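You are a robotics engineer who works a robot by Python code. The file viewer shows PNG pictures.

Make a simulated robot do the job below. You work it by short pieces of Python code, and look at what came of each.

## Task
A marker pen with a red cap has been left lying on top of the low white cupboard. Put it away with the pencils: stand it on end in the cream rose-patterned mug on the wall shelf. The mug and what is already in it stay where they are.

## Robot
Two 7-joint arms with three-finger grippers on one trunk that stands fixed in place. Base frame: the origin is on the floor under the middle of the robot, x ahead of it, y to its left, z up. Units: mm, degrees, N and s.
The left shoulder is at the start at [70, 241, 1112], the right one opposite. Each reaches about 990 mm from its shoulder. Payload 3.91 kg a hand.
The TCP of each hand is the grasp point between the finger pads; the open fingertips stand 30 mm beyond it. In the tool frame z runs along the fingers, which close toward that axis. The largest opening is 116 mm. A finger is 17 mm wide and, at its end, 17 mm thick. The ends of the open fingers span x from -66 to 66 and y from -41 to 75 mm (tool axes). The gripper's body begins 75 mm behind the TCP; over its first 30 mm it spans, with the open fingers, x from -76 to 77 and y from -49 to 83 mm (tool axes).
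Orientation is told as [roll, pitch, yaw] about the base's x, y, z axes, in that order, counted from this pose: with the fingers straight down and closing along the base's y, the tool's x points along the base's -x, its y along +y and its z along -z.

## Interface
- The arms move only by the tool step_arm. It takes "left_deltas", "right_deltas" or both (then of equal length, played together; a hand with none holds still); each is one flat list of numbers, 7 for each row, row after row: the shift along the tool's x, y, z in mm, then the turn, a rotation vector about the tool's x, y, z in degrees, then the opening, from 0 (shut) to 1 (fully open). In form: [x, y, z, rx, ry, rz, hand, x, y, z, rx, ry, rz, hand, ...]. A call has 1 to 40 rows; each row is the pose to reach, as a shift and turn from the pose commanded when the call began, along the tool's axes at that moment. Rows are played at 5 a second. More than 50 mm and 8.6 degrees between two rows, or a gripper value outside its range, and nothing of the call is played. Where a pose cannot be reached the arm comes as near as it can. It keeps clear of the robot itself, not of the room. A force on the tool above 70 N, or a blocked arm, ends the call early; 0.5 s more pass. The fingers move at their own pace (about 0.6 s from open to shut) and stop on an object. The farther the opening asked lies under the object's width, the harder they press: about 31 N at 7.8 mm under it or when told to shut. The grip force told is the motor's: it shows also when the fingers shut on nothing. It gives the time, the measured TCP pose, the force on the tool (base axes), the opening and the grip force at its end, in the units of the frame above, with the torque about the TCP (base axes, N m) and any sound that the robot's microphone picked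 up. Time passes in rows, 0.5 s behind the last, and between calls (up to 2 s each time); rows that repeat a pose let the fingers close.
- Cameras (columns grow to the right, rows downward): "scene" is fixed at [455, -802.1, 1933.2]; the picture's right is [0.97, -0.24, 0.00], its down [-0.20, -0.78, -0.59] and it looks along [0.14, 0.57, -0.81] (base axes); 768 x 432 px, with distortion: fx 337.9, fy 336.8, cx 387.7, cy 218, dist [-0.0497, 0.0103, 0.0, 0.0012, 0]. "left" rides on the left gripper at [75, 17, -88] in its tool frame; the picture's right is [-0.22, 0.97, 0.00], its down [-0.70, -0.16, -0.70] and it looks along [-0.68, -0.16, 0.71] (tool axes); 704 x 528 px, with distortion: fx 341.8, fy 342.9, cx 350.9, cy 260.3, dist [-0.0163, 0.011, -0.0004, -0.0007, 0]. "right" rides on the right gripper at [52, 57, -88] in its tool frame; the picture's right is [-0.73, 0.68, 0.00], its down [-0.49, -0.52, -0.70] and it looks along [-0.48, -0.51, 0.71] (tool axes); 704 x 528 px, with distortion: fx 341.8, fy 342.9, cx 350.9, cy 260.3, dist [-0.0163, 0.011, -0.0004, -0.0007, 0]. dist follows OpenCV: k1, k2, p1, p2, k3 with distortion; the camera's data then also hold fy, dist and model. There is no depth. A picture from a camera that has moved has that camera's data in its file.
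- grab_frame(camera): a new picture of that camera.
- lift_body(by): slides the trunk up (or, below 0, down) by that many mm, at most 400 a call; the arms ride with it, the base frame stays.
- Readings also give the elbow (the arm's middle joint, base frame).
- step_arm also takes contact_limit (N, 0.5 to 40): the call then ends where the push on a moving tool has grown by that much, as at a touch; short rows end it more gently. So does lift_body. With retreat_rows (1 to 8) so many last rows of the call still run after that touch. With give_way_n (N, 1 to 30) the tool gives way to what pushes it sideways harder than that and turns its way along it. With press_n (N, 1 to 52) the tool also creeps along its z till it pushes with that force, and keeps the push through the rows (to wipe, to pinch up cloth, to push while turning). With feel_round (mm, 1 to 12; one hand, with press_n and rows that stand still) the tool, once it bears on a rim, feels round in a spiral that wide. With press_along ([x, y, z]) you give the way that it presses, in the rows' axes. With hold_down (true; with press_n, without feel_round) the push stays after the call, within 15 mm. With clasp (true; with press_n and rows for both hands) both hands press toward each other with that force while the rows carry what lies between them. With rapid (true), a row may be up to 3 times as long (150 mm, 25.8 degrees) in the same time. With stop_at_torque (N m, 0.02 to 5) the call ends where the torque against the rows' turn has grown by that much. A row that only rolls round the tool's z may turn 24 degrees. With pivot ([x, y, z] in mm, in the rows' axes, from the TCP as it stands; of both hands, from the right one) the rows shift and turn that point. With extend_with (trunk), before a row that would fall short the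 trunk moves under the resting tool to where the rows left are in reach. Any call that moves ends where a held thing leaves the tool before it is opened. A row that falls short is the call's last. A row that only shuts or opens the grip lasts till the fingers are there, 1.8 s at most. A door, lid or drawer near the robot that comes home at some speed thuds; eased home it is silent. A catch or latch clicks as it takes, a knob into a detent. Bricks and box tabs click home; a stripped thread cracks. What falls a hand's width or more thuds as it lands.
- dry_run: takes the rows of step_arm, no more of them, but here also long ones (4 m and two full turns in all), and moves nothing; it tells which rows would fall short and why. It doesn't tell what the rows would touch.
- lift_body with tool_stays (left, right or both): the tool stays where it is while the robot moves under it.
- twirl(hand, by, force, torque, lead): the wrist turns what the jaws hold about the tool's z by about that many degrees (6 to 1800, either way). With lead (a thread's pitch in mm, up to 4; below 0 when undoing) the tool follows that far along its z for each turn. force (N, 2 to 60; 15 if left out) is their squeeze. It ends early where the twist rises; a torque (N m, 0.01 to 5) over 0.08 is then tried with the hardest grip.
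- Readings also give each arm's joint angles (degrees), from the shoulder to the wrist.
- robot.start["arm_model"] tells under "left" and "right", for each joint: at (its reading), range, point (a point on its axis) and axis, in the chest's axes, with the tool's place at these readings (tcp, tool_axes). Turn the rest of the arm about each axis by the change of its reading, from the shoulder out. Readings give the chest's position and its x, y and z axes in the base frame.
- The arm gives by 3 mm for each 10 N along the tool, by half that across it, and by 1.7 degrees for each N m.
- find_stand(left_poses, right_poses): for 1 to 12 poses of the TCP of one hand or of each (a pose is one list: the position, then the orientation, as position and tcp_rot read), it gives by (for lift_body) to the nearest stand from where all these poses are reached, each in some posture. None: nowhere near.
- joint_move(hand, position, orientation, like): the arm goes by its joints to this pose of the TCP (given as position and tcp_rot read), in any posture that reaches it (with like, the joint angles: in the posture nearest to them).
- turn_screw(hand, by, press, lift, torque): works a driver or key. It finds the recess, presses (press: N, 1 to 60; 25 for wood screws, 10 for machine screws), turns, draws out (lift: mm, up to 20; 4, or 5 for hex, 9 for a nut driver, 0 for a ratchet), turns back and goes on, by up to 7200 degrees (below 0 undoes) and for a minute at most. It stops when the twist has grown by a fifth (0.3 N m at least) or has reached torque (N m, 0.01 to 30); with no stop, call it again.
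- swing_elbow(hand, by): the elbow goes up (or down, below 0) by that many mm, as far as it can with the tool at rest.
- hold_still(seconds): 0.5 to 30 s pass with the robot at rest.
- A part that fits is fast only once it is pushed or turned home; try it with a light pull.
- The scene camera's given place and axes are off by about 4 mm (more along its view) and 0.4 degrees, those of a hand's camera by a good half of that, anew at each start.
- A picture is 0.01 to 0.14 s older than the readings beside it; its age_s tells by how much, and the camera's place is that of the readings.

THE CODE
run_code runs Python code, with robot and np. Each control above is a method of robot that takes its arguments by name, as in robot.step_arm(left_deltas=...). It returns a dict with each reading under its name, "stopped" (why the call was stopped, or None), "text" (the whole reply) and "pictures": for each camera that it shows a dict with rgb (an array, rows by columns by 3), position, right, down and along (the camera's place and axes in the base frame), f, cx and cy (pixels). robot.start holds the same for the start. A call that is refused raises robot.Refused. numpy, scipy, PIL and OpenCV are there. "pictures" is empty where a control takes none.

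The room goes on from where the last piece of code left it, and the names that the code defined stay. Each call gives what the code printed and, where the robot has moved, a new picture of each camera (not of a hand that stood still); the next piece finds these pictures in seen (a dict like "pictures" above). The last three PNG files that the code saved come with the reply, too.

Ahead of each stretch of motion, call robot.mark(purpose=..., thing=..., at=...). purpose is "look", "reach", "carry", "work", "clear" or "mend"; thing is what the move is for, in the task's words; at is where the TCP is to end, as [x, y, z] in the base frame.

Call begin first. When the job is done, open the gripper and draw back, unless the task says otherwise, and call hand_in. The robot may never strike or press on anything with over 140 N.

Request:
begin()

```text
The code runs in /workdir/runs/start0.
time_s: 0.0
left_position: [514.1, 32.2, 1427.7]
left_tcp_rot: [0.1, 0.0, 0.1]
left_ft_force: [0.5, 1.6, 0.2]
left_torque: [-0.03, -0.01, -0.01]
left_grip_width: 115.7
left_grasp_force: 0.2
left_joint angles: [160.7, -3.6, 35.1, 45.2, 59.6, -158.0, 99.0]
left_elbow: [216.3, 202.8, 1451.1]
right_position: [475.0, -546.4, 1386.6]
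right_tcp_rot: [0.1, 0.0, 0.0]
right_ft_force: [-0.3, -0.7, 0.0]
right_torque: [-0.01, -0.02, -0.03]
right_grip_width: 115.9
right_grasp_force: 0.0
right_joint angles: [167.5, 13.0, -30.5, 53.3, 121.1, 140.3, 91.7]
right_elbow: [174.9, -339.4, 1455.8]
trunk travel left (down, up): [-649.0, 191.0]
chest position: [3.1, -1.3, 1112.0]
chest axes: [[1.0, 0.0, -0.0031], [0.0, 1.0, 0.0015], [0.0031, -0.0015, 1.0]]
at 0 s; pictures: scene, right, left
```

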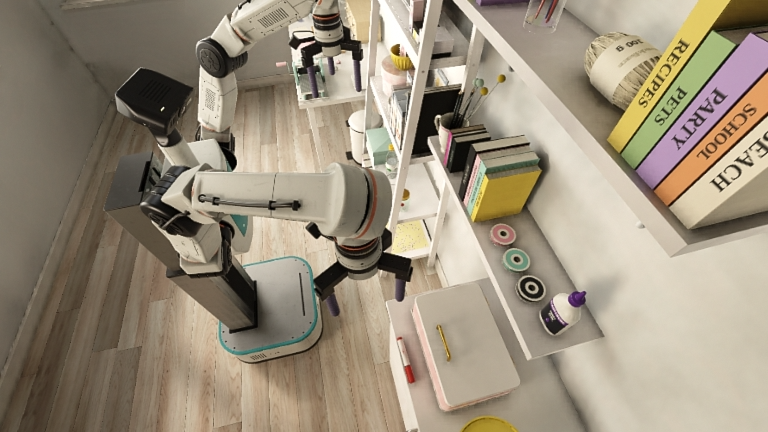

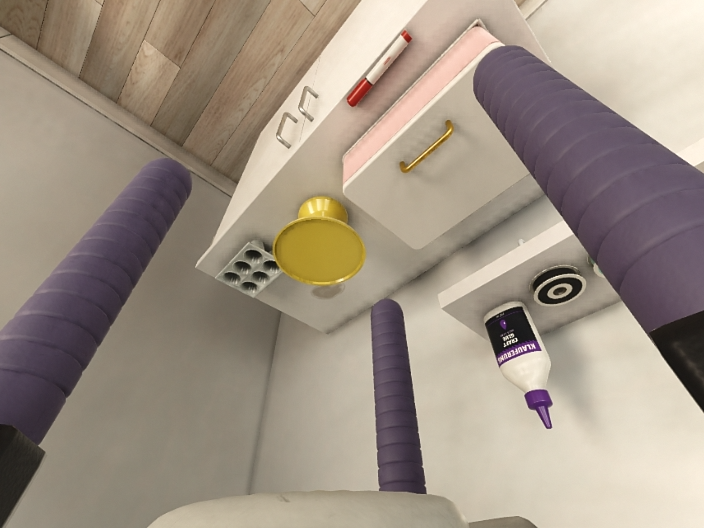

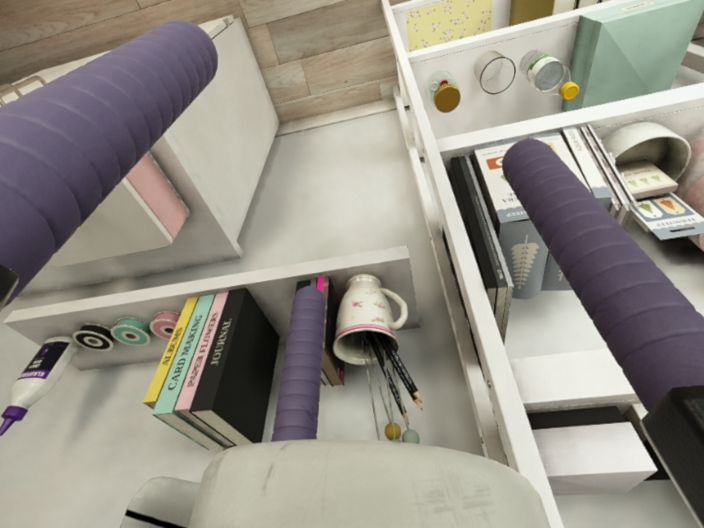

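```python
import cv2, json
from PIL import Image
S=robot.start
print(S.keys())
for k,p in S['pictures'].items():
    print(k,{kk:(np.round(v,4).tolist() if kk not in('rgb','model') else None) for kk,v in p.items()})
    Image.fromarray(p['rgb']).save(f'{k}0.png')
print(S['arm_model'])
def crop(p,x0,y0,x1,y1,s,name):
    im=p['rgb'] if isinstance(p,dict) else p
    c=cv2.resize(im[y0:y1,x0:x1],None,fx=s,fy=s,interpolation=cv2.INTER_CUBIC)
    Image.fromarray(c).save(name)
P0=S['pictures']
crop(P0['scene'],360,40,620,260,4,'a.png')
crop(P0['scene'],360,260,620,432,4,'b.png')
crop(P0['left'],270,230,480,460,5,'c.png')
```

```text
dict_keys(['stopped', 'text', 'time_s', 'left_position', 'left_tcp_rot', 'left_ft_force', 'left_torque', 'left_grip_width', 'left_grasp_force', 'left_joint angles', 'left_elbow', 'right_position', 'right_tcp_rot', 'right_ft_force', 'right_torque', 'right_grip_width', 'right_grasp_force', 'right_joint angles', 'right_elbow', 'trunk travel left (down, up)', 'chest position', 'chest axes', 'pictures', 'arm_model'])
scene {'position': [455.0, -802.1, 1933.2], 'right': [0.9703, -0.2417, 0.0], 'down': [-0.1951, -0.7833, -0.5902], 'along': [0.1427, 0.5727, -0.8072], 'f': 337.9, 'cx': 387.7, 'cy': 218.0, 'fy': 336.8, 'dist': [-0.0497, 0.0103, 0.0, 0.0012, 0.0], 'model': None, 'age_s': 0.03, 'rgb': None}
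right {'position': [422.0, -488.1, 1473.4], 'right': [0.7322, 0.6811, 0.0002], 'down': [0.486, -0.5226, 0.7006], 'along': [0.4772, -0.5128, -0.7137], 'f': 341.8, 'cx': 350.9, 'cy': 260.3, 'fy': 342.9, 'dist': [-0.0163, 0.011, -0.0004, -0.0007, 0.0], 'model': None, 'age_s': 0.048, 'rgb': None}
left {'position': [438.2, 48.9, 1513.6], 'right': [0.2241, 0.9745, 0.0021], 'down': [0.6961, -0.1616, 0.6995], 'along': [0.6821, -0.1553, -0.7146], 'f': 341.8, 'cx': 350.9, 'cy': 260.3, 'fy': 342.9, 'dist': [-0.0163, 0.011, -0.0004, -0.0007, 0.0], 'model': None, 'age_s': 0.041, 'rgb': None}
{'left': {'at': [160.66, -3.65, 35.1, 45.17, 59.57, -157.95, 99.04], 'range': [[-66.0, 170.0], [-23.0, 147.0], [-147.0, 147.0], [2.0, 144.0], [-164.0, 164.0], [-164.0, 164.0], [-172.0, 172.0]], 'point': [[66.5, 166.8, 0.3], [66.5, 242.7, 0.2], [102.9, 235.8, 104.9], [212.5, 201.0, 339.3], [298.7, 156.4, 424.2], [503.0, 36.8, 543.6], [503.3, 36.7, 488.6]], 'axis': [[0.0, -1.0, 0.0015], [-0.9446, 0.0005, 0.3283], [-0.3276, 0.0622, -0.9428], [0.5603, 0.8163, -0.1408], [-0.7705, 0.4512, -0.4503], [-0.8581, 0.1371, 0.4948], [-0.0059, 0.0021, 1.0]], 'slides': [False, False, False, False, False, False, False], 'tcp': [504.3, 36.3, 318.6], 'tool_axes': [[-1.0, 0.0, -0.0059], [0.0, 1.0, -0.0021], [0.0059, -0.0021, -1.0]]}, 'right': {'at': [167.47, 13.03, -30.45, 53.31, 121.05, 140.28, 91.67], 'range': [[-66.0, 170.0], [-23.0, 147.0], [-147.0, 147.0], [2.0, 144.0], [-164.0, 164.0], [-164.0, 164.0], [-172.0, 172.0]], 'point': [[66.5, -163.4, 0.8], [66.5, -239.3, 0.9], [89.6, -264.2, 106.7], [170.3, -338.3, 343.7], [257.1, -400.7, 415.7], [464.0, -541.2, 503.7], [464.3, -541.4, 448.7]], 'axis': [[0.0, -1.0, 0.0015], [0.9768, -0.0003, -0.214], [0.2085, -0.224, 0.952], [0.5367, 0.84, 0.0801], [0.7802, -0.5302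, 0.3319], [0.8683, 0.0242, -0.4954], [0.0055, -0.0019, -1.0]], 'slides': [False, False, False, False, False, False, False], 'tcp': [465.2, -541.7, 278.7], 'tool_axes': [[-1.0, 0.0001, -0.0055], [0.0001, 1.0, -0.0019], [0.0055, -0.0019, -1.0]]}}
at 0 s; pictures: a.png, b.png, c.png
```

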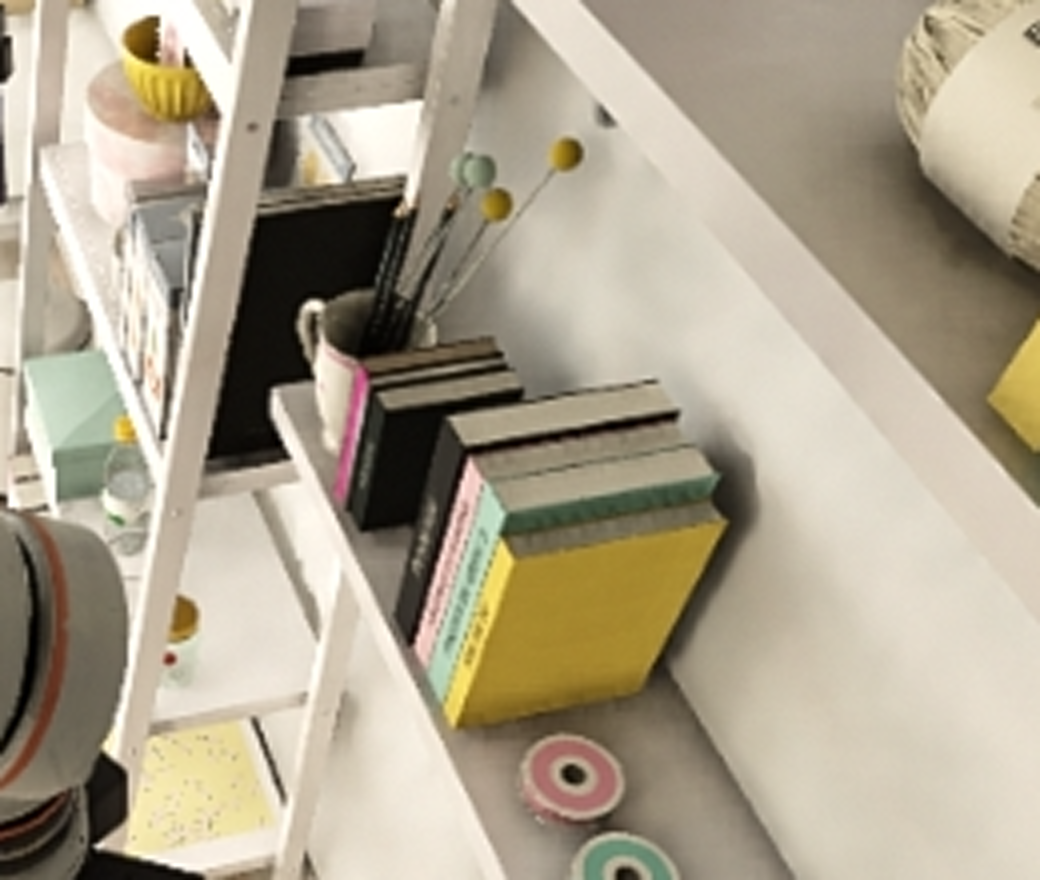

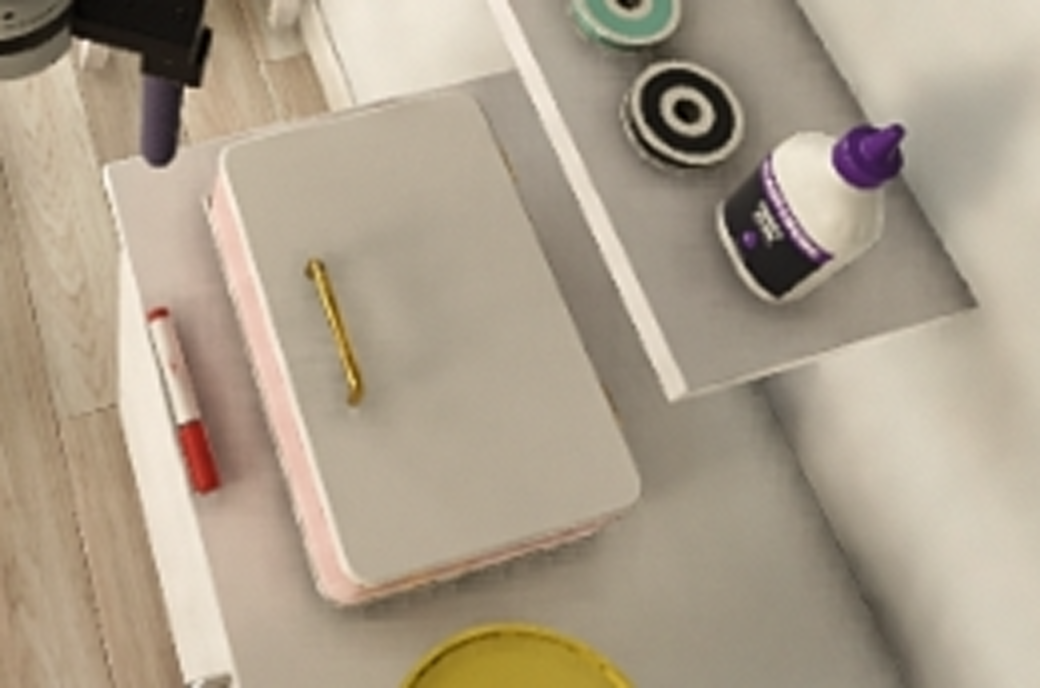

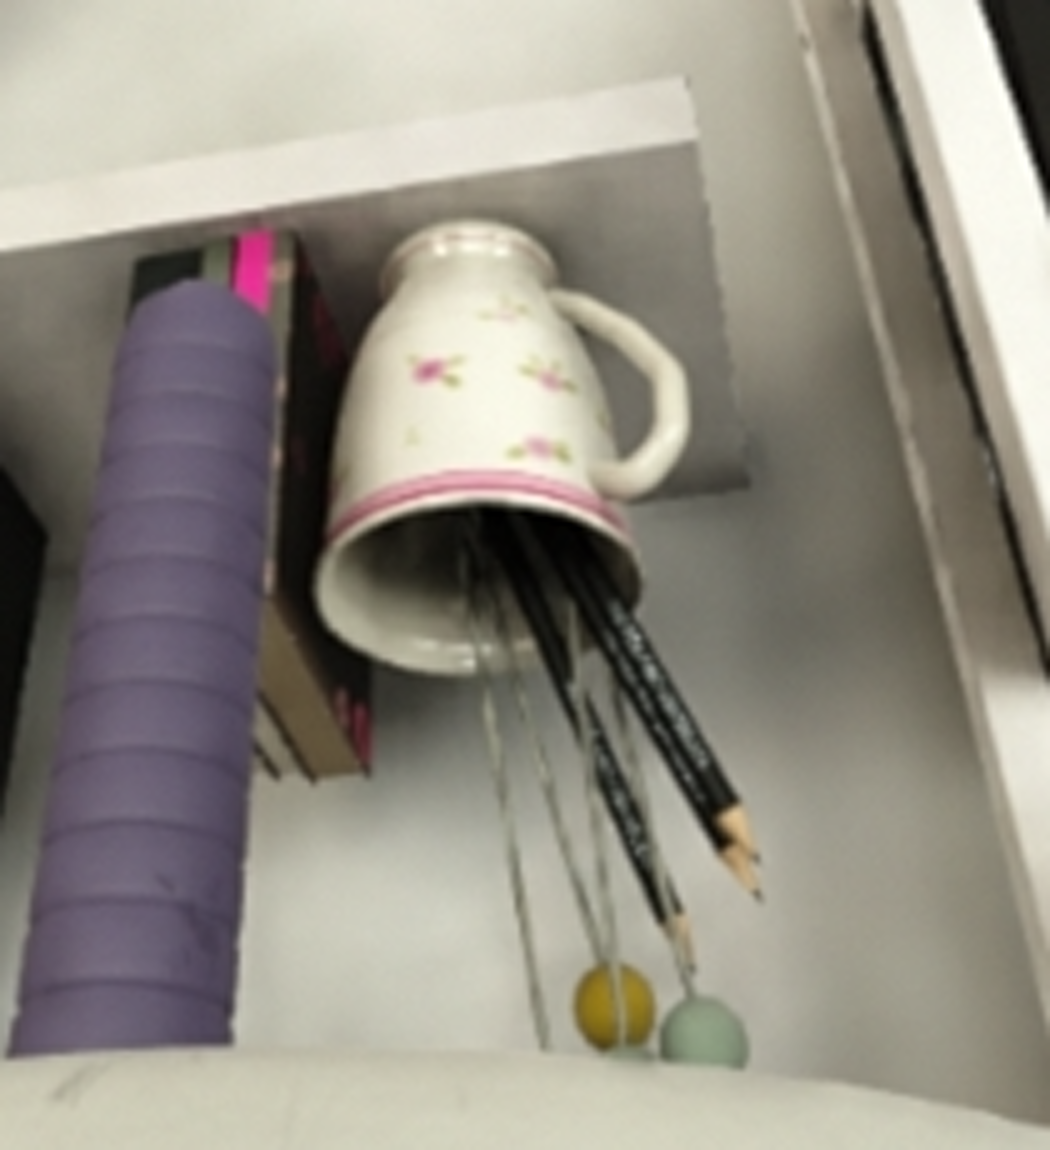

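```python
def KD(p): return np.array([[p['f'],0,p['cx']],[0,p['fy'],p['cy']],[0,0,1.]]),np.array(p['dist'],float)
def RC(p): return np.array([p['right'],p['down'],p['along']],float)
def ray(p,uv):
    K,D=KD(p); n=cv2.undistortPoints(np.array([[uv]],float),K,D)[0,0]
    d=RC(p).T@np.array([n[0],n[1],1]); return np.array(p['position'],float),d/np.linalg.norm(d)
def proj(p,X):
    X=np.atleast_2d(np.array(X,float)); K,D=KD(p)
    c=(X-np.array(p['position']))@RC(p).T
    return cv2.projectPoints(c,np.zeros(3),np.zeros(3),K,D)[0][:,0]
def tri(*obs):
    A=np.zeros((3,3));b=np.zeros(3);rs=[ray(p,uv) for p,uv in obs]
    for o,d in rs:
        M=np.eye(3)-np.outer(d,d);A+=M;b+=M@o
    X=np.linalg.solve(A,b)
    return np.round(X,1),[round(float(np.linalg.norm(np.cross(X-o,d))),1) for o,d in rs]
def onpl(p,uv,ax,v):
    o,d=ray(p,uv); return np.round(o+d*(v-o[ax])/d[ax],1)
crop(P0['right'],300,0,560,200,4,'a.png')
crop(P0['left'],0,0,352,264,3,'b.png')
crop(P0['left'],0,230,352,494,3,'c.png')
sc,L0,R0=P0['scene'],P0['left'],P0['right']
print('marker cap end',tri((sc,(411.5,382.3)),(R0,(350.5,104))))
print('marker tail',tri((sc,(399,337)),(R0,(408,34))))
print('shelf left front top corner',tri((sc,(428,137)),(L0,(409,258))))
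print('shelf right front top corner',tri((sc,(531.5,358)),(L0,(4,322)),(R0,(441,308))))
print('yellow ball',tri((sc,(483.6,90.8)),(L0,(392.5,430.8))))
print('pencil tip',tri((sc,(473,88.5)),(L0,(408,424))))
```

```text
marker cap end (array([ 564.3, -642.2,  894. ]), [0.3, 0.3])
marker tail (array([ 560.1, -512.3,  899.3]), [2.7, 2.7])
shelf left front top corner (array([ 810.2,   56.9, 1148. ]), [6.1, 6.1])
shelf right front top corner (array([ 811.5, -701. , 1142.7]), [2.6, 6.3, 5.0])
yellow ball (array([ 946.9,   -3.9, 1345.4]), [7.7, 7.7])
pencil tip (array([ 923.6,   19.4, 1344.4]), [5.5, 5.5])
at 0 s; pictures: a.png, b.png, c.png
```

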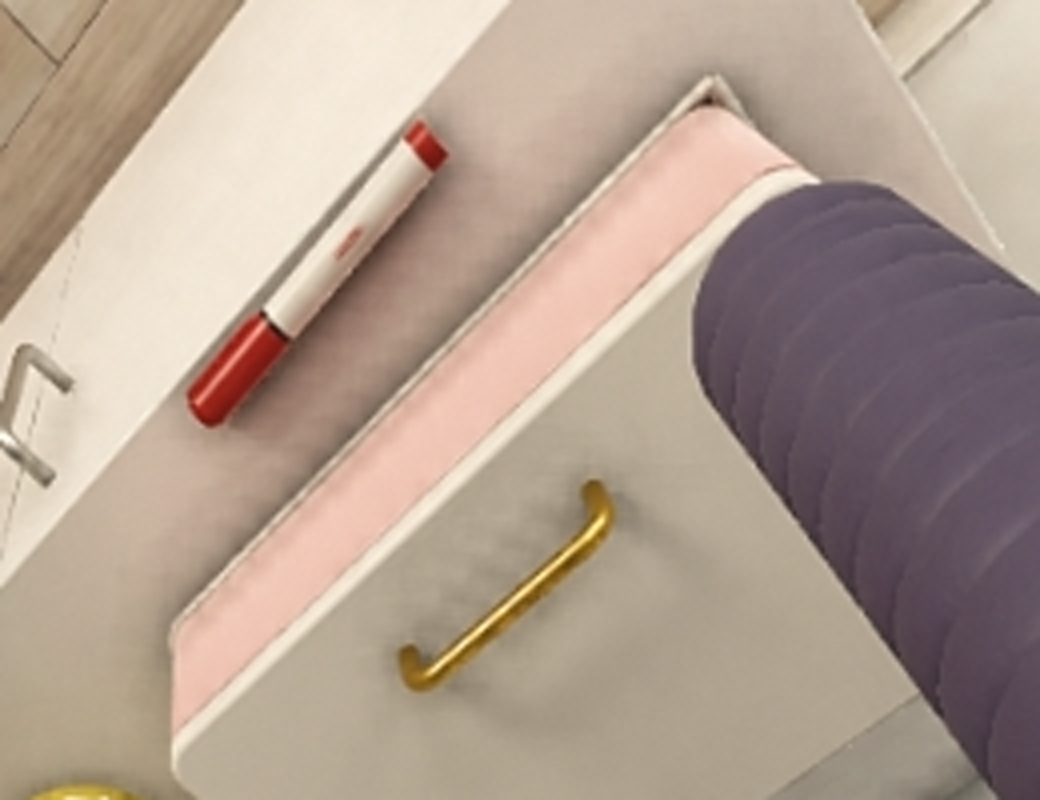

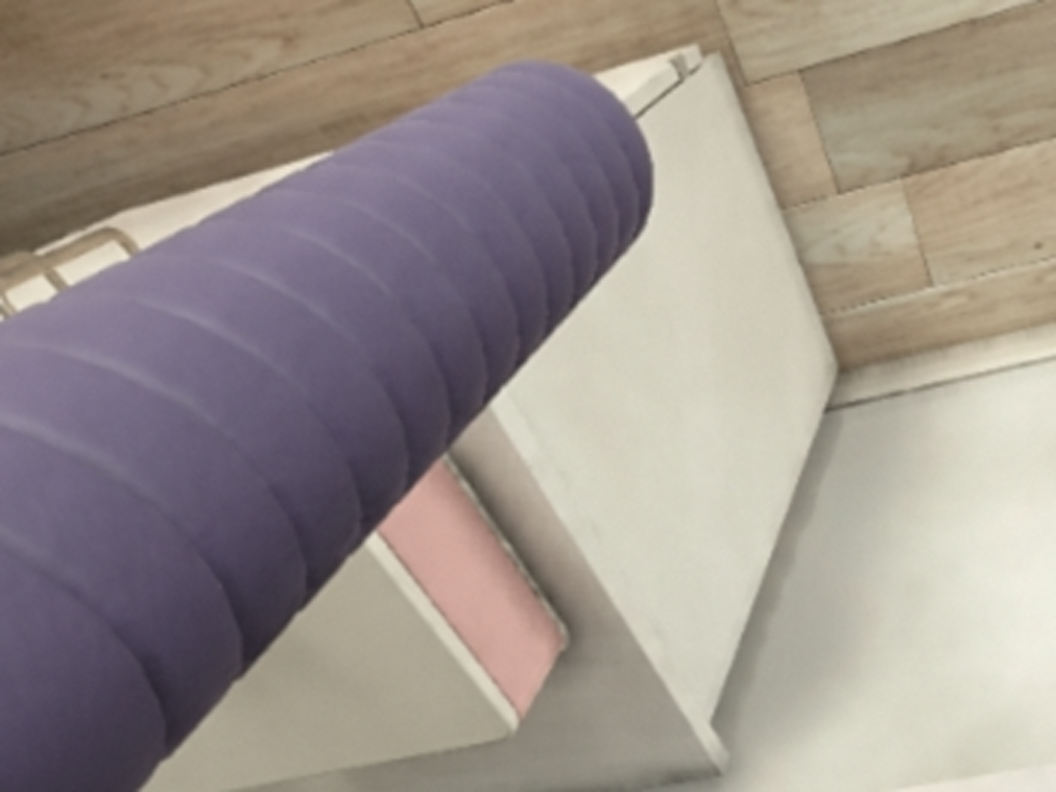

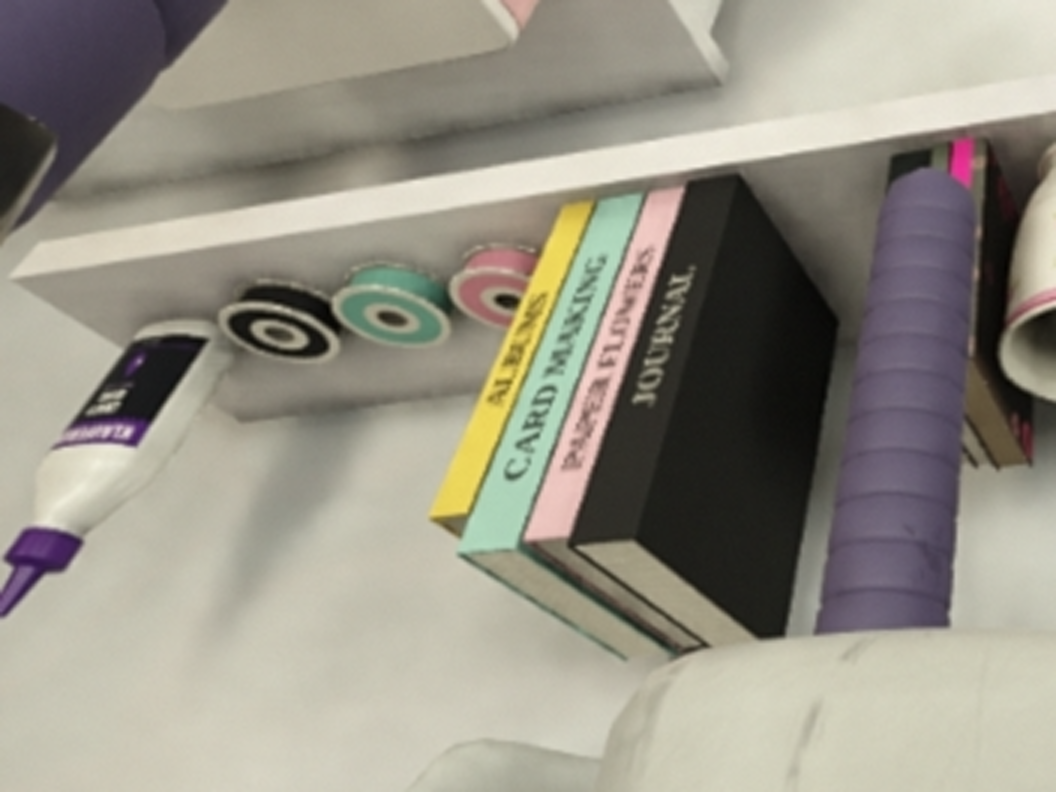

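```python
def avg(cam,n=6):
    ps=[robot.grab_frame(camera=cam)['pictures'][cam] for i in range(n)]
    p=dict(ps[-1]); p['rgb']=np.mean([q['rgb'].astype(float) for q in ps],0).round().astype(np.uint8); return p
sc=avg('scene');L0=avg('left');R0=avg('right')
def gcrop(p,x0,y0,x1,y1,s,name,pts=None,step=10,gamma=1.0,lines=None):
    im=p['rgb']
    c=cv2.resize(im[y0:y1,x0:x1],None,fx=s,fy=s,interpolation=cv2.INTER_CUBIC)
    c=(255*(c/255.)**gamma).astype(np.uint8).copy()
    for x in range((x0//step+1)*step,x1,step):
        X=int((x-x0+.5)*s); cv2.line(c,(X,0),(X,8),(0,0,255),1); cv2.putText(c,str(x),(X-12,20),0,.4,(0,0,255),1)
    for y in range((y0//step+1)*step,y1,step):
        Y=int((y-y0+.5)*s); cv2.line(c,(0,Y),(8,Y),(0,0,255),1); cv2.putText(c,str(y),(10,Y+4),0,.4,(0,0,255),1)
    if pts is not None:
        for u,v in pts: cv2.circle(c,(int((u-x0+.5)*s),int((v-y0+.5)*s)),2,(0,255,0),-1)
    Image.fromarray(c).save(name)
gcrop(sc,420,70,520,180,10,'a.png',gamma=.7)
gcrop(L0,315,260,435,380,9,'b.png',gamma=.6)
gcrop(sc,290,0,390,110,9,'c.png',gamma=.7)
print(sc['position'],L0['position'],R0['position'])
```

```text
[ 455.  -802.1 1933.2] [ 438.2   48.9 1513.6] [ 422.  -488.1 1473.4]
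at 0 s; pictures: a.png, b.png, c.png
```

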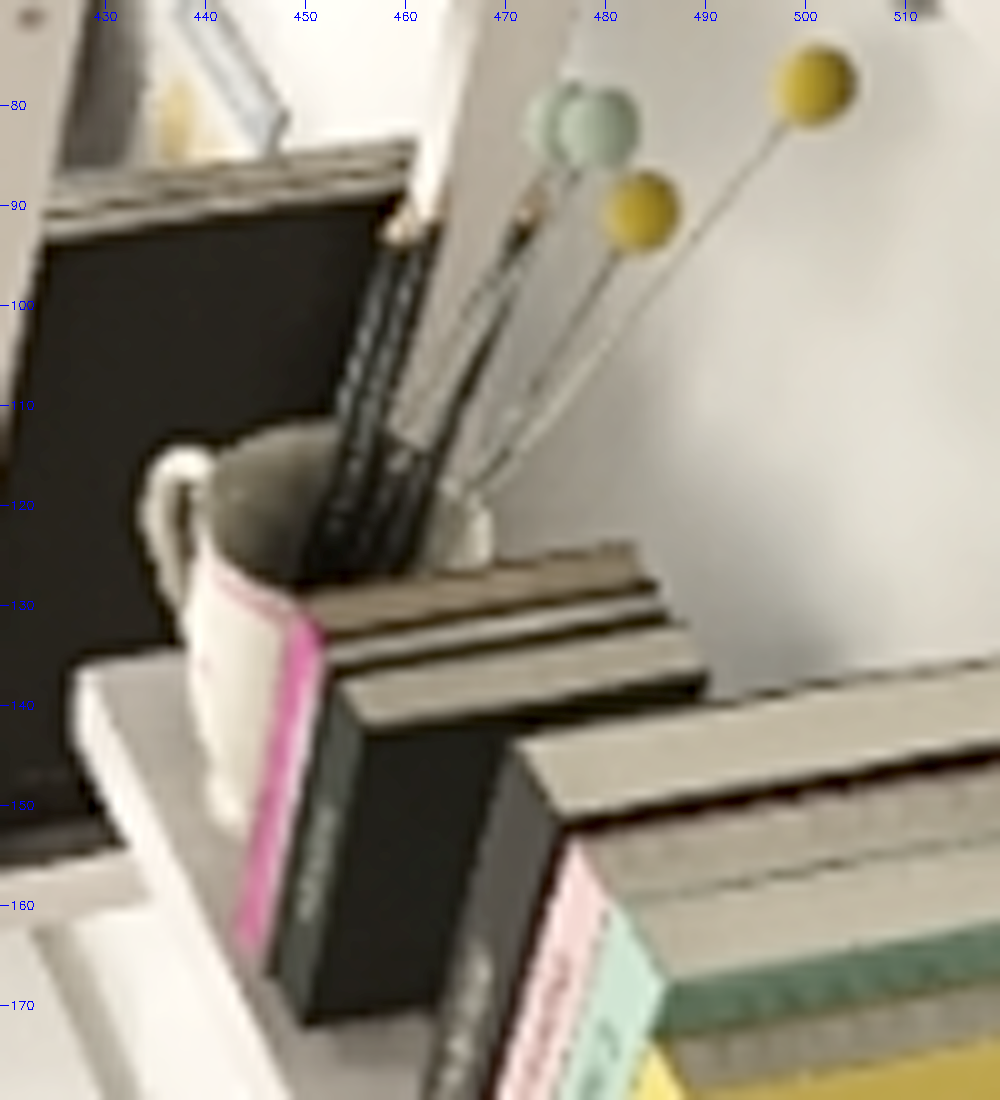

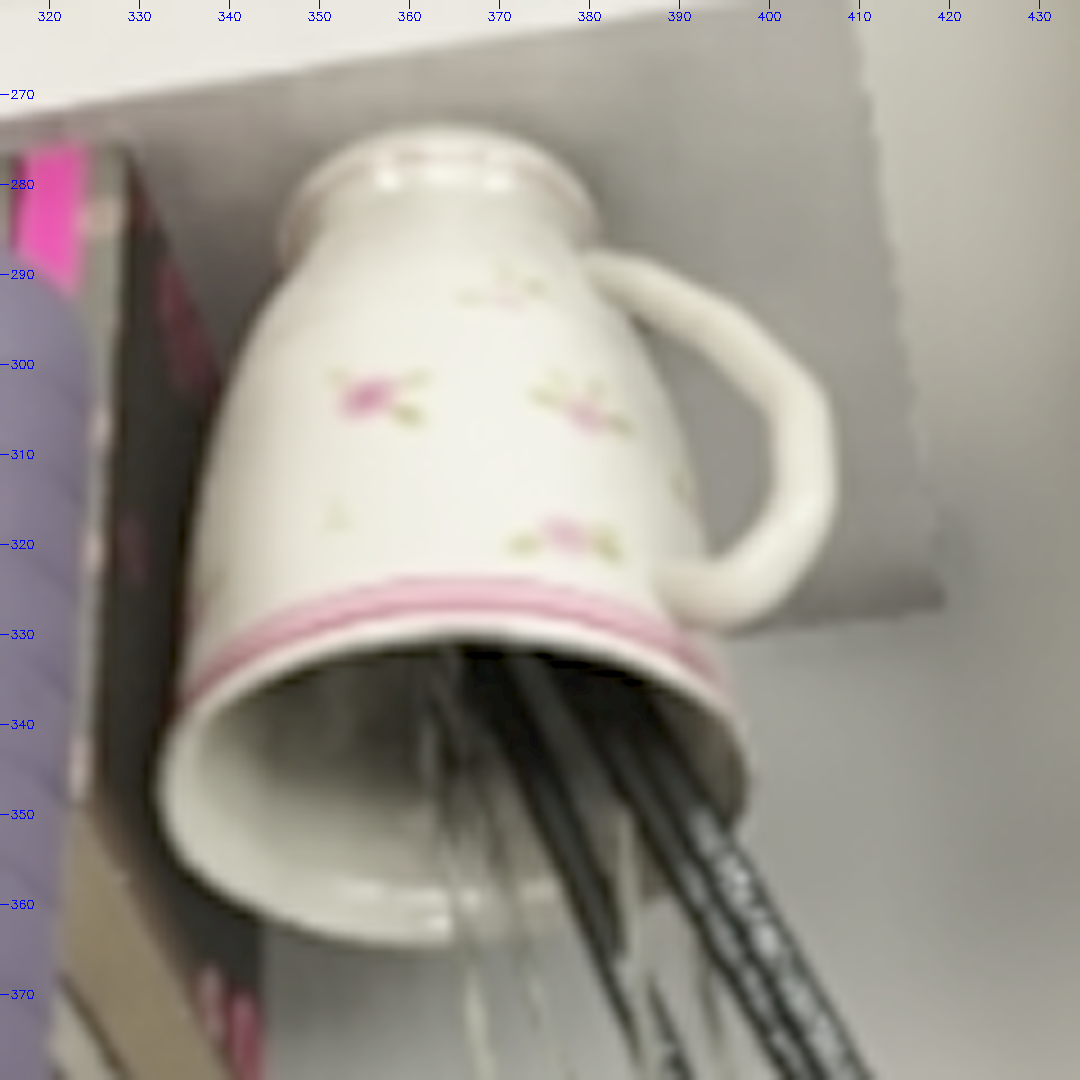

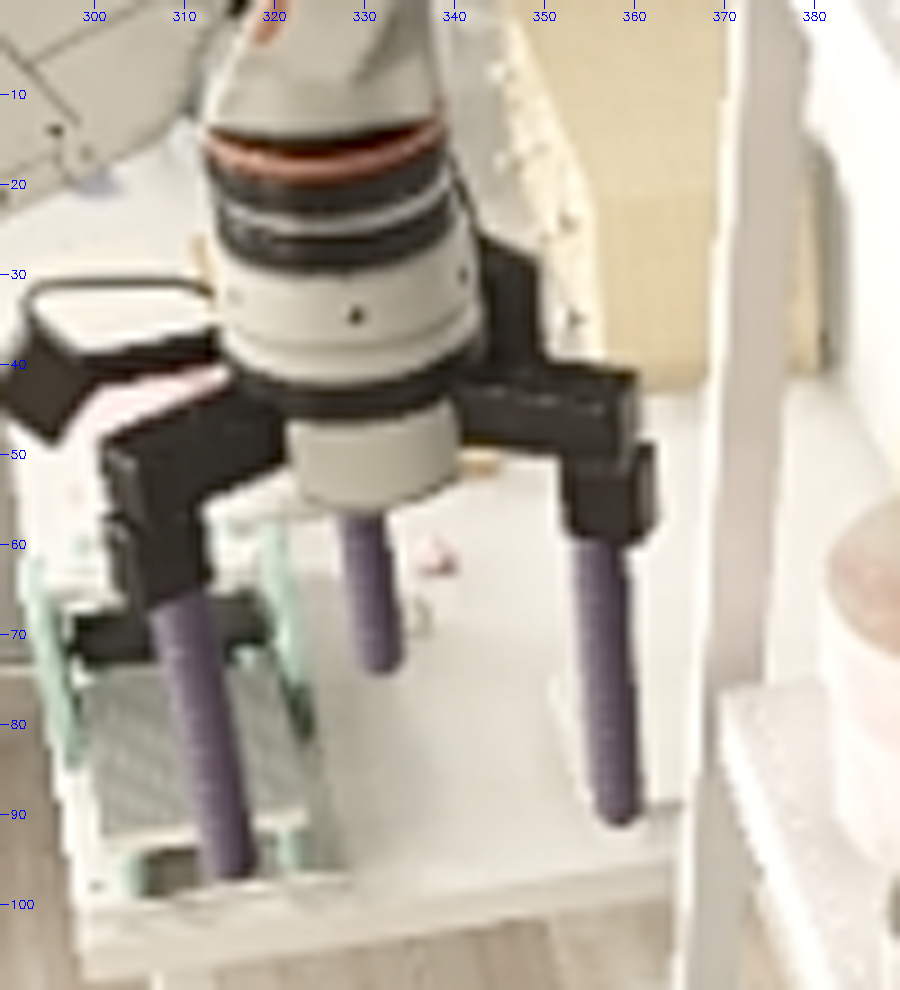

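```python
from scipy.optimize import least_squares
from scipy.spatial.transform import Rotation as Rot, Slerp
RT0=np.diag([-1.,1,-1])
def Rof(rpy): return Rot.from_euler('xyz',rpy,degrees=True).as_matrix()@RT0
def rpyof(R): return Rot.from_matrix(R@RT0.T).as_euler('xyz',degrees=True)
ft=np.array([[0,66.5,21.5],[57.6,-33.2,21.5],[-57.6,-33.2,21.5]])
for h in('left','right'):
    X=np.array(S[h+'_position'])+ft@Rof(S[h+'_tcp_rot']).T
    print(h,proj(sc,X).round(1).tolist(),proj(L0 if h=='left' else R0,X).round(1).tolist())
X=np.array(S['right_position'])+ft@Rof(S['right_tcp_rot']).T
gcrop(sc,310,240,460,400,7,'a.png',pts=proj(sc,X))
gcrop(R0,330,10,560,260,4,'b.png',pts=proj(R0,X),step=20)
gcrop(sc,420,0,768,380,3,'c.png',step=20)
```

```text
left [[331.3, 75.5], [315.0, 98.5], [357.8, 92.1]] [[535.0, 174.4], [193.7, 69.2], [314.3, 310.7]]
right [[357.2, 259.1], [335.5, 315.1], [399.9, 300.0]] [[504.3, 71.7], [167.5, 175.3], [386.9, 309.9]]
at 0 s; pictures: a.png, b.png, c.png
```

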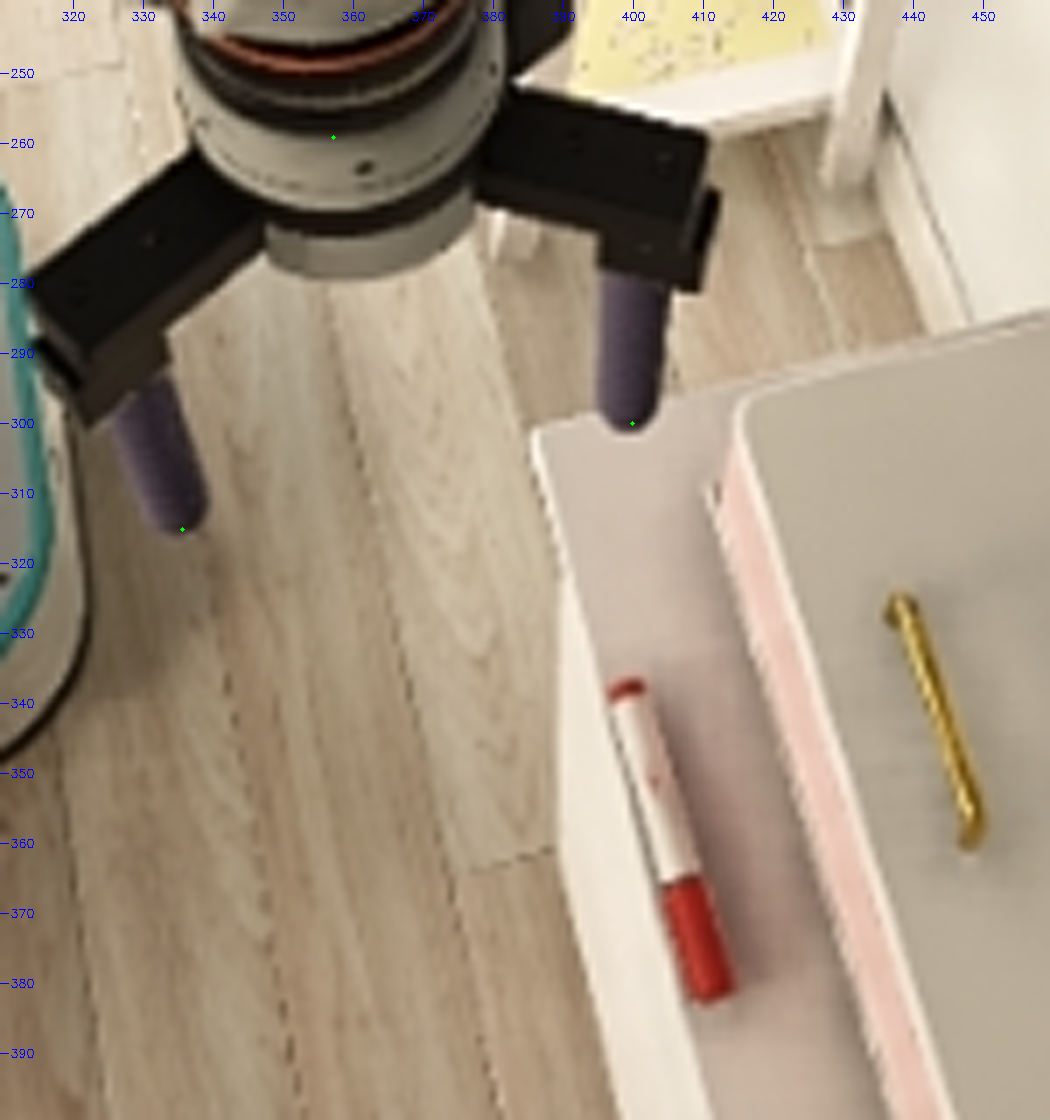

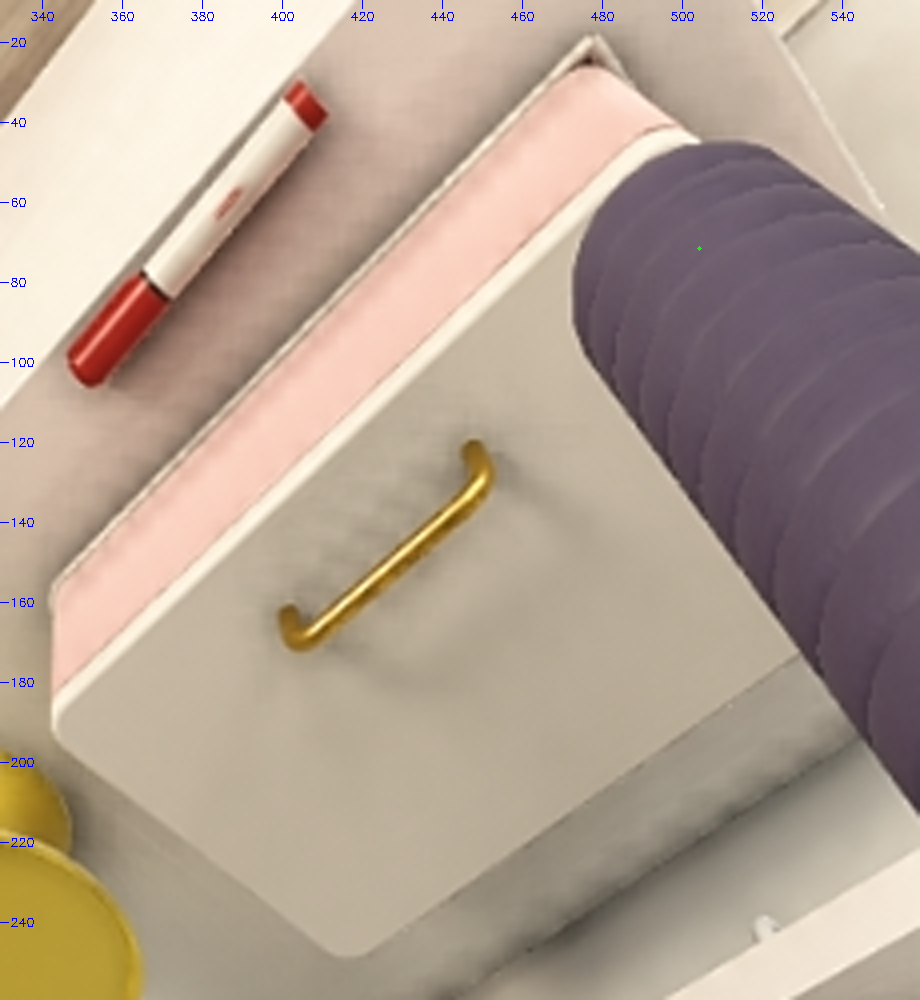

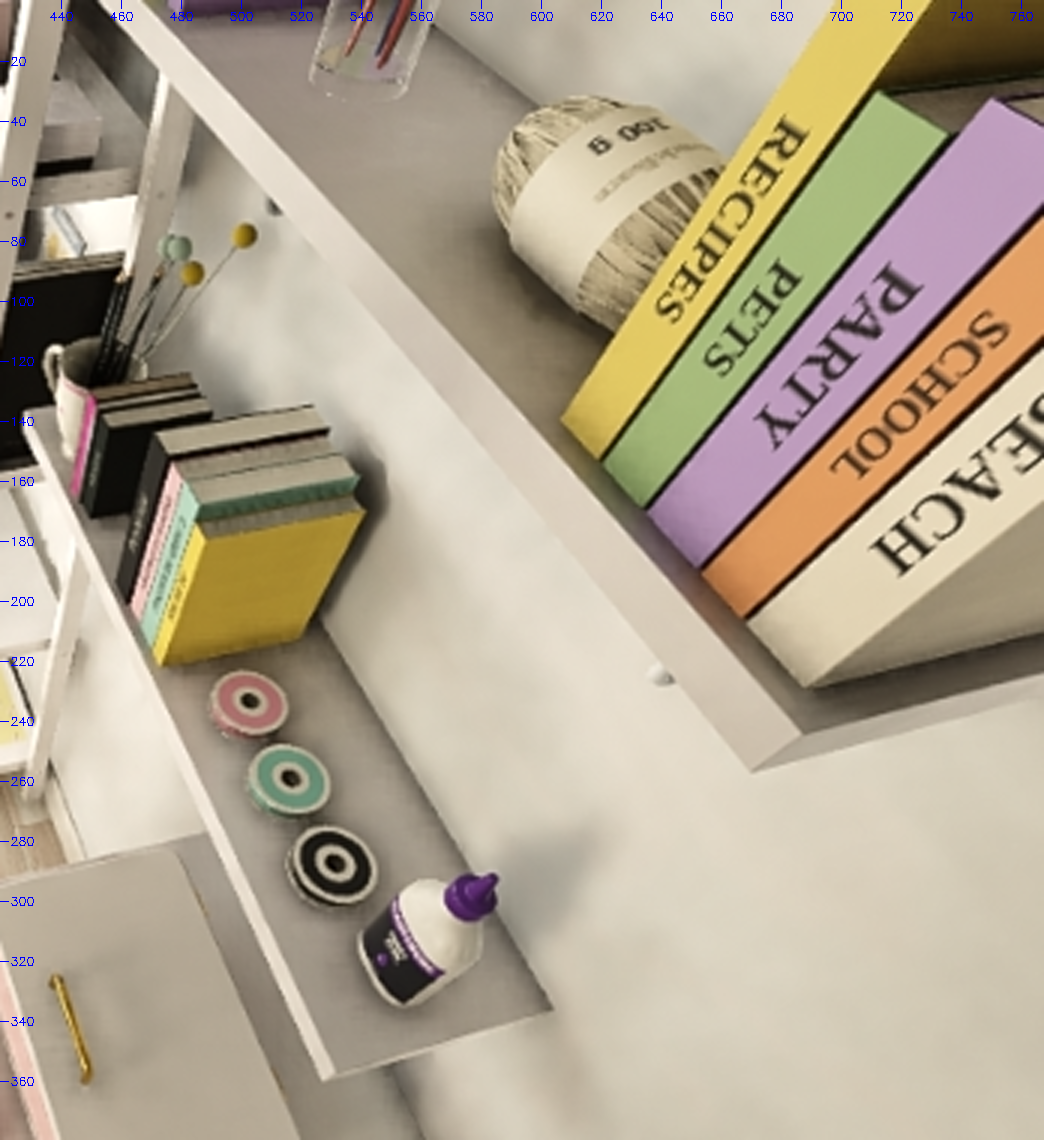

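```python
def adj(p,d):
    q=dict(p); R=RC(p); 
    q['position']=np.array(p['position'])+R.T@d[:3]
    R2=Rot.from_rotvec(np.radians(d[3:])).as_matrix()@R
    q['right'],q['down'],q['along']=R2; return q
FL=np.array(S['left_position'])+ft@Rof(S['left_tcp_rot']).T
FR=np.array(S['right_position'])+ft@Rof(S['right_tcp_rot']).T
known=[('s',FL[0],(331.8,72.3)),('s',FL[1],(315.3,95.0)),('s',FL[2],(358.1,88.8)),('s',FR[1],(335.2,312.0)),('s',FR[2],(399.4,297.1))]
shared={'capjoin':{'s':(406.9,365.8),'r':(368,80.5)},
'tail':{'s':(399,338),'r':(408,33.5)},
'shelfL':{'s':(428.5,136.5),'l':(409,258)},
'shelfR':{'s':(531.5,357.5),'l':(3.5,321.5),'r':(441,307.5)},
'yball':{'s':(483.6,90.7),'l':(392.5,430.8)},
'black':{'s':(531,287.2),'l':(91.5,341.5),'r':(559.5,291)},
'green':{'s':(516.5,259),'l':(130,335.3)},
'h1':{'s':(438.5,325.7),'r':(451,129)},'h2':{'s':(448.5,357.5),'r':(404.5,169.5)},
'gluetip':{'s':(583.8,292.5),'r':(548.5,427)},
'journal':{'s':(470.7,143.7),'l':(212,409.5)}}
base={'s':sc,'l':L0,'r':R0}
X0=np.array([tri(*[(base[c],uv) for c,uv in o.items()])[0] for o in shared.values()])
def res(x):
    cs={c:adj(base[c],x[6*i:6*i+6]) for i,c in enumerate('slr')}
    r=list(x[:6]/[4,4,6,.4,.4,.4])+list(x[6:12]/[2,2,3,.25,.25,.25])+list(x[12:18]/[2,2,3,.25,.25,.25])
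    for c,X,uv in known: r+=list((proj(cs[c],X)[0]-uv)/.5)
    for X,o in zip(x[18:].reshape(-1,3),shared.values()):
        for c,uv in o.items(): r+=list((proj(cs[c],X)[0]-uv)/.7)
    return np.array(r)
o=least_squares(res,np.r_[np.zeros(18),X0.ravel()],loss='soft_l1')
print(o.x[:18].reshape(3,6).round(2),np.abs(o.fun).max())
for k,X in zip(shared,o.x[18:].reshape(-1,3)): print(k,X.round(1))
dS,dL,dR=o.x[:18].reshape(3,6)
s1,l1,r1=adj(sc,dS),adj(L0,dL),adj(R0,dR)
rimL=[(332.3,347),(335,339),(342,333.5),(352,329.7),(365,328.3),(378,329.5),(389,334),(396,341),(397.7,347),(395,354),(387,360),(375,363.5),(362,364.7),(350,363),(340,359),(334.5,354)]
rimS=[(439.3,119),(441,115),(446,112.3),(452,111.3),(467.5,119.5),(469,123.5),(441,123.5),(446,127.7)]
def rres(x):
    return [np.linalg.norm(onpl_(p,uv,x[2])[:2]-x[:2])-x[3] for p,L in((l1,rimL),(s1,rimS)) for uv in L]
def onpl_(p,uv,z):
    o,d=ray(p,uv); return o+d*(z-o[2])/d[2]
m=least_squares(rres,[870,-10,1260,45]);print('rim',m.x.round(1),np.round(m.fun,1))
print('foot',[onpl(l1,uv,2,1150) for uv in[(345.5,286),(381.3,284),(363.5,273.3)]])
print('wall',onpl(l1,(419.3,327),2,1146),onpl(s1,(603.5,336),2,1146))
print('upper shelf',onpl(s1,(670,256.5),0,812),onpl(s1,(687,244),0,812),onpl(s1,(452,0),0,812))
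print('small books',onpl(l1,(329,276),2,1146),onpl(s1,(450.5,172),2,1146),onpl(s1,(456.5,142),0,822),onpl(s1,(449.5,128.5),0,822),tri((s1,(483,123.7)),(l1,(343.5,384.5))))
print('box',tri((s1,(411,309)),(r1,(478,18))),tri((s1,(443,411)),(r1,(342,157))),tri((s1,(450,406)),(r1,(345,192))))
print('edge',[onpl(s1,uv,2,888) for uv in[(386.5,301),(410.5,395)]],[onpl(r1,uv,2,888) for uv in[(417,10),(330,112)]])
print('cap end',tri((s1,(411.3,381.8)),(r1,(350,103.5))))
print('pencil tips',tri((s1,(473,88.5)),(l1,(408,424))),tri((s1,(460,89.5)),(l1,(421,402))),tri((s1,(462.5,89.5)),(l1,(421.7,409.5))))
```

```text
[[ 1.64  1.1   1.13  0.4   0.13  0.14]
 [ 0.42  1.5  -1.05  0.44 -0.03  0.14]
 [-0.49 -0.78 -0.24 -0.11  0.05 -0.01]] 1.7662896403878536
capjoin [ 563.4 -600.1  873.2]
tail [ 562.8 -513.5  866.4]
shelfL [ 813.    54.9 1144.7]
shelfR [ 812.7 -703.3 1143.2]
yball [ 945.6   -6.  1344.8]
black [ 878.6 -554.8 1165.6]
green [ 880.  -473.  1163.7]
h1 [ 665.9 -541.9  995.3]
h2 [ 665.2 -629.3  996.2]
gluetip [ 889.8 -640.8 1319.9]
journal [ 819.4 -214.6 1345.3]
rim [ 856.8  -24.4 1263.1   46.6] [ 0.3  2.   2.8  3.3  2.6  2.  -0.1 -1.9 -2.1 -1.4 -0.8 -1.1  0.   0.3
  0.5  0.3 -2.2  0.9  2.2  3.9 -0.7  1.2 -5.6 -6.4]
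foot [array([ 848.3,  -52.8, 1150. ]), array([ 856.5,    4.9, 1150. ]), array([ 825.2,  -18.2, 1150. ])]
wall [ 998.8   54.9 1146. ] [ 997.8 -703.1 1146. ]
upper shelf [ 812.  -701.9 1602.6] [ 812.  -701.9 1630. ] [ 812.    11.1 1599.7]
small books [ 823.3  -73.9 1146. ] [ 828.6 -124.8 1146. ] [ 822.  -134.3 1280.9] [ 822.   -75.7 1282.7] (array([ 930.1,  -73.7, 1277.8]), [0.9, 0.9])
box (array([ 626.1, -429.6,  859. ]), [0.3, 0.3]) (array([ 631.2, -738.3,  849. ]), [1.4, 1.4]) (array([ 636.3, -737.6,  966.1]), [2.0, 2.0])
edge [array([ 552.2, -394.5,  888. ]), array([ 551.3, -680.2,  888. ])] [array([ 545.6, -485.8,  888. ]), array([ 547.4, -675.8,  888. ])]
cap end (array([ 564.7, -645.8,  877. ]), [0.7, 0.7])
pencil tips (array([ 922.3,   17.3, 1343.9]), [1.7, 1.7]) (array([ 891.5,   39.7, 1329.7]), [0.8, 0.8]) (array([ 899.2,   37.7, 1333.4]), [3.8, 3.8])
at 0 s; pictures: none, as the robot has not moved
```

```python
cur={'p':np.array(S['right_position'],float),'R':Rof(S['right_tcp_rot']),'g':1.0}
def rows(poses,c=None):
    c=c or cur; out=[]
    for p,R,g in poses:
        out+=list(c['R'].T@(np.array(p)-c['p']))+list(np.degrees(Rot.from_matrix(c['R'].T@R).as_rotvec()))+[float(g)]
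    return [float(v) for v in out]
def sl(R0_,R1_,t): return R0_@Rot.from_rotvec(Rot.from_matrix(R0_.T@R1_).as_rotvec()*t).as_matrix()
def ease(t): return t*t*(3-2*t)
def Rins(psi,pitch=0,roll=0):
    ps,pi=np.radians([psi,pitch])
    z=np.array([np.cos(ps)*np.cos(pi),np.sin(ps)*np.cos(pi),-np.sin(pi)]); y=np.array([np.sin(ps),-np.cos(ps),0]); x=np.cross(y,z)
    return np.c_[x,y,z]@Rot.from_euler('z',roll,degrees=True).as_matrix()
Rg=Rof([0,0,90]);print(Rg.round(2))
for psi in(15,25,35):
    Ri=Rins(psi)
    path=[((565,-615,1000),Rg,.45),((568,-615,892),Rg,.45),((565,-615,1000),Rg,0),((580,-480,1150),sl(Rg,Ri,.35),0),((650,-280,1320),sl(Rg,Ri,.75),0),((760,-70,1400),Ri,0),((823,-42,1400),Ri,0),((823,-42,1297),Ri,0),((720,-90,1310),Ri,.4)]
    print(psi,robot.dry_run(right_deltas=rows(path))['text'])
```

```text
[[-0. -1.  0.]
 [-1.  0.  0.]
 [ 0.  0. -1.]]
15 right hand would fall short: row 6, 7, 8, 9 (row 6: joint 6 at its end (1 is at the shoulder); short by 152.0 mm and 201.0 degrees; another posture of the arm reaches the last pose; with extend_with the robot looks for a place from which the rows are in reach)
25 right hand would fall short: row 6, 7, 8, 9 (row 6: joint 6 at its end (1 is at the shoulder); short by 148.0 mm and 194.0 degrees; another posture of the arm reaches the last pose; with extend_with the robot looks for a place from which the rows are in reach)
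35 right hand would fall short: row 6, 7, 8, 9 (row 6: joint 6 at its end (1 is at the shoulder); short by 143.0 mm and 186.0 degrees; another posture of the arm reaches the last pose; with extend_with the robot looks for a place from which the rows are in reach)
at 0 s; pictures: scene
```

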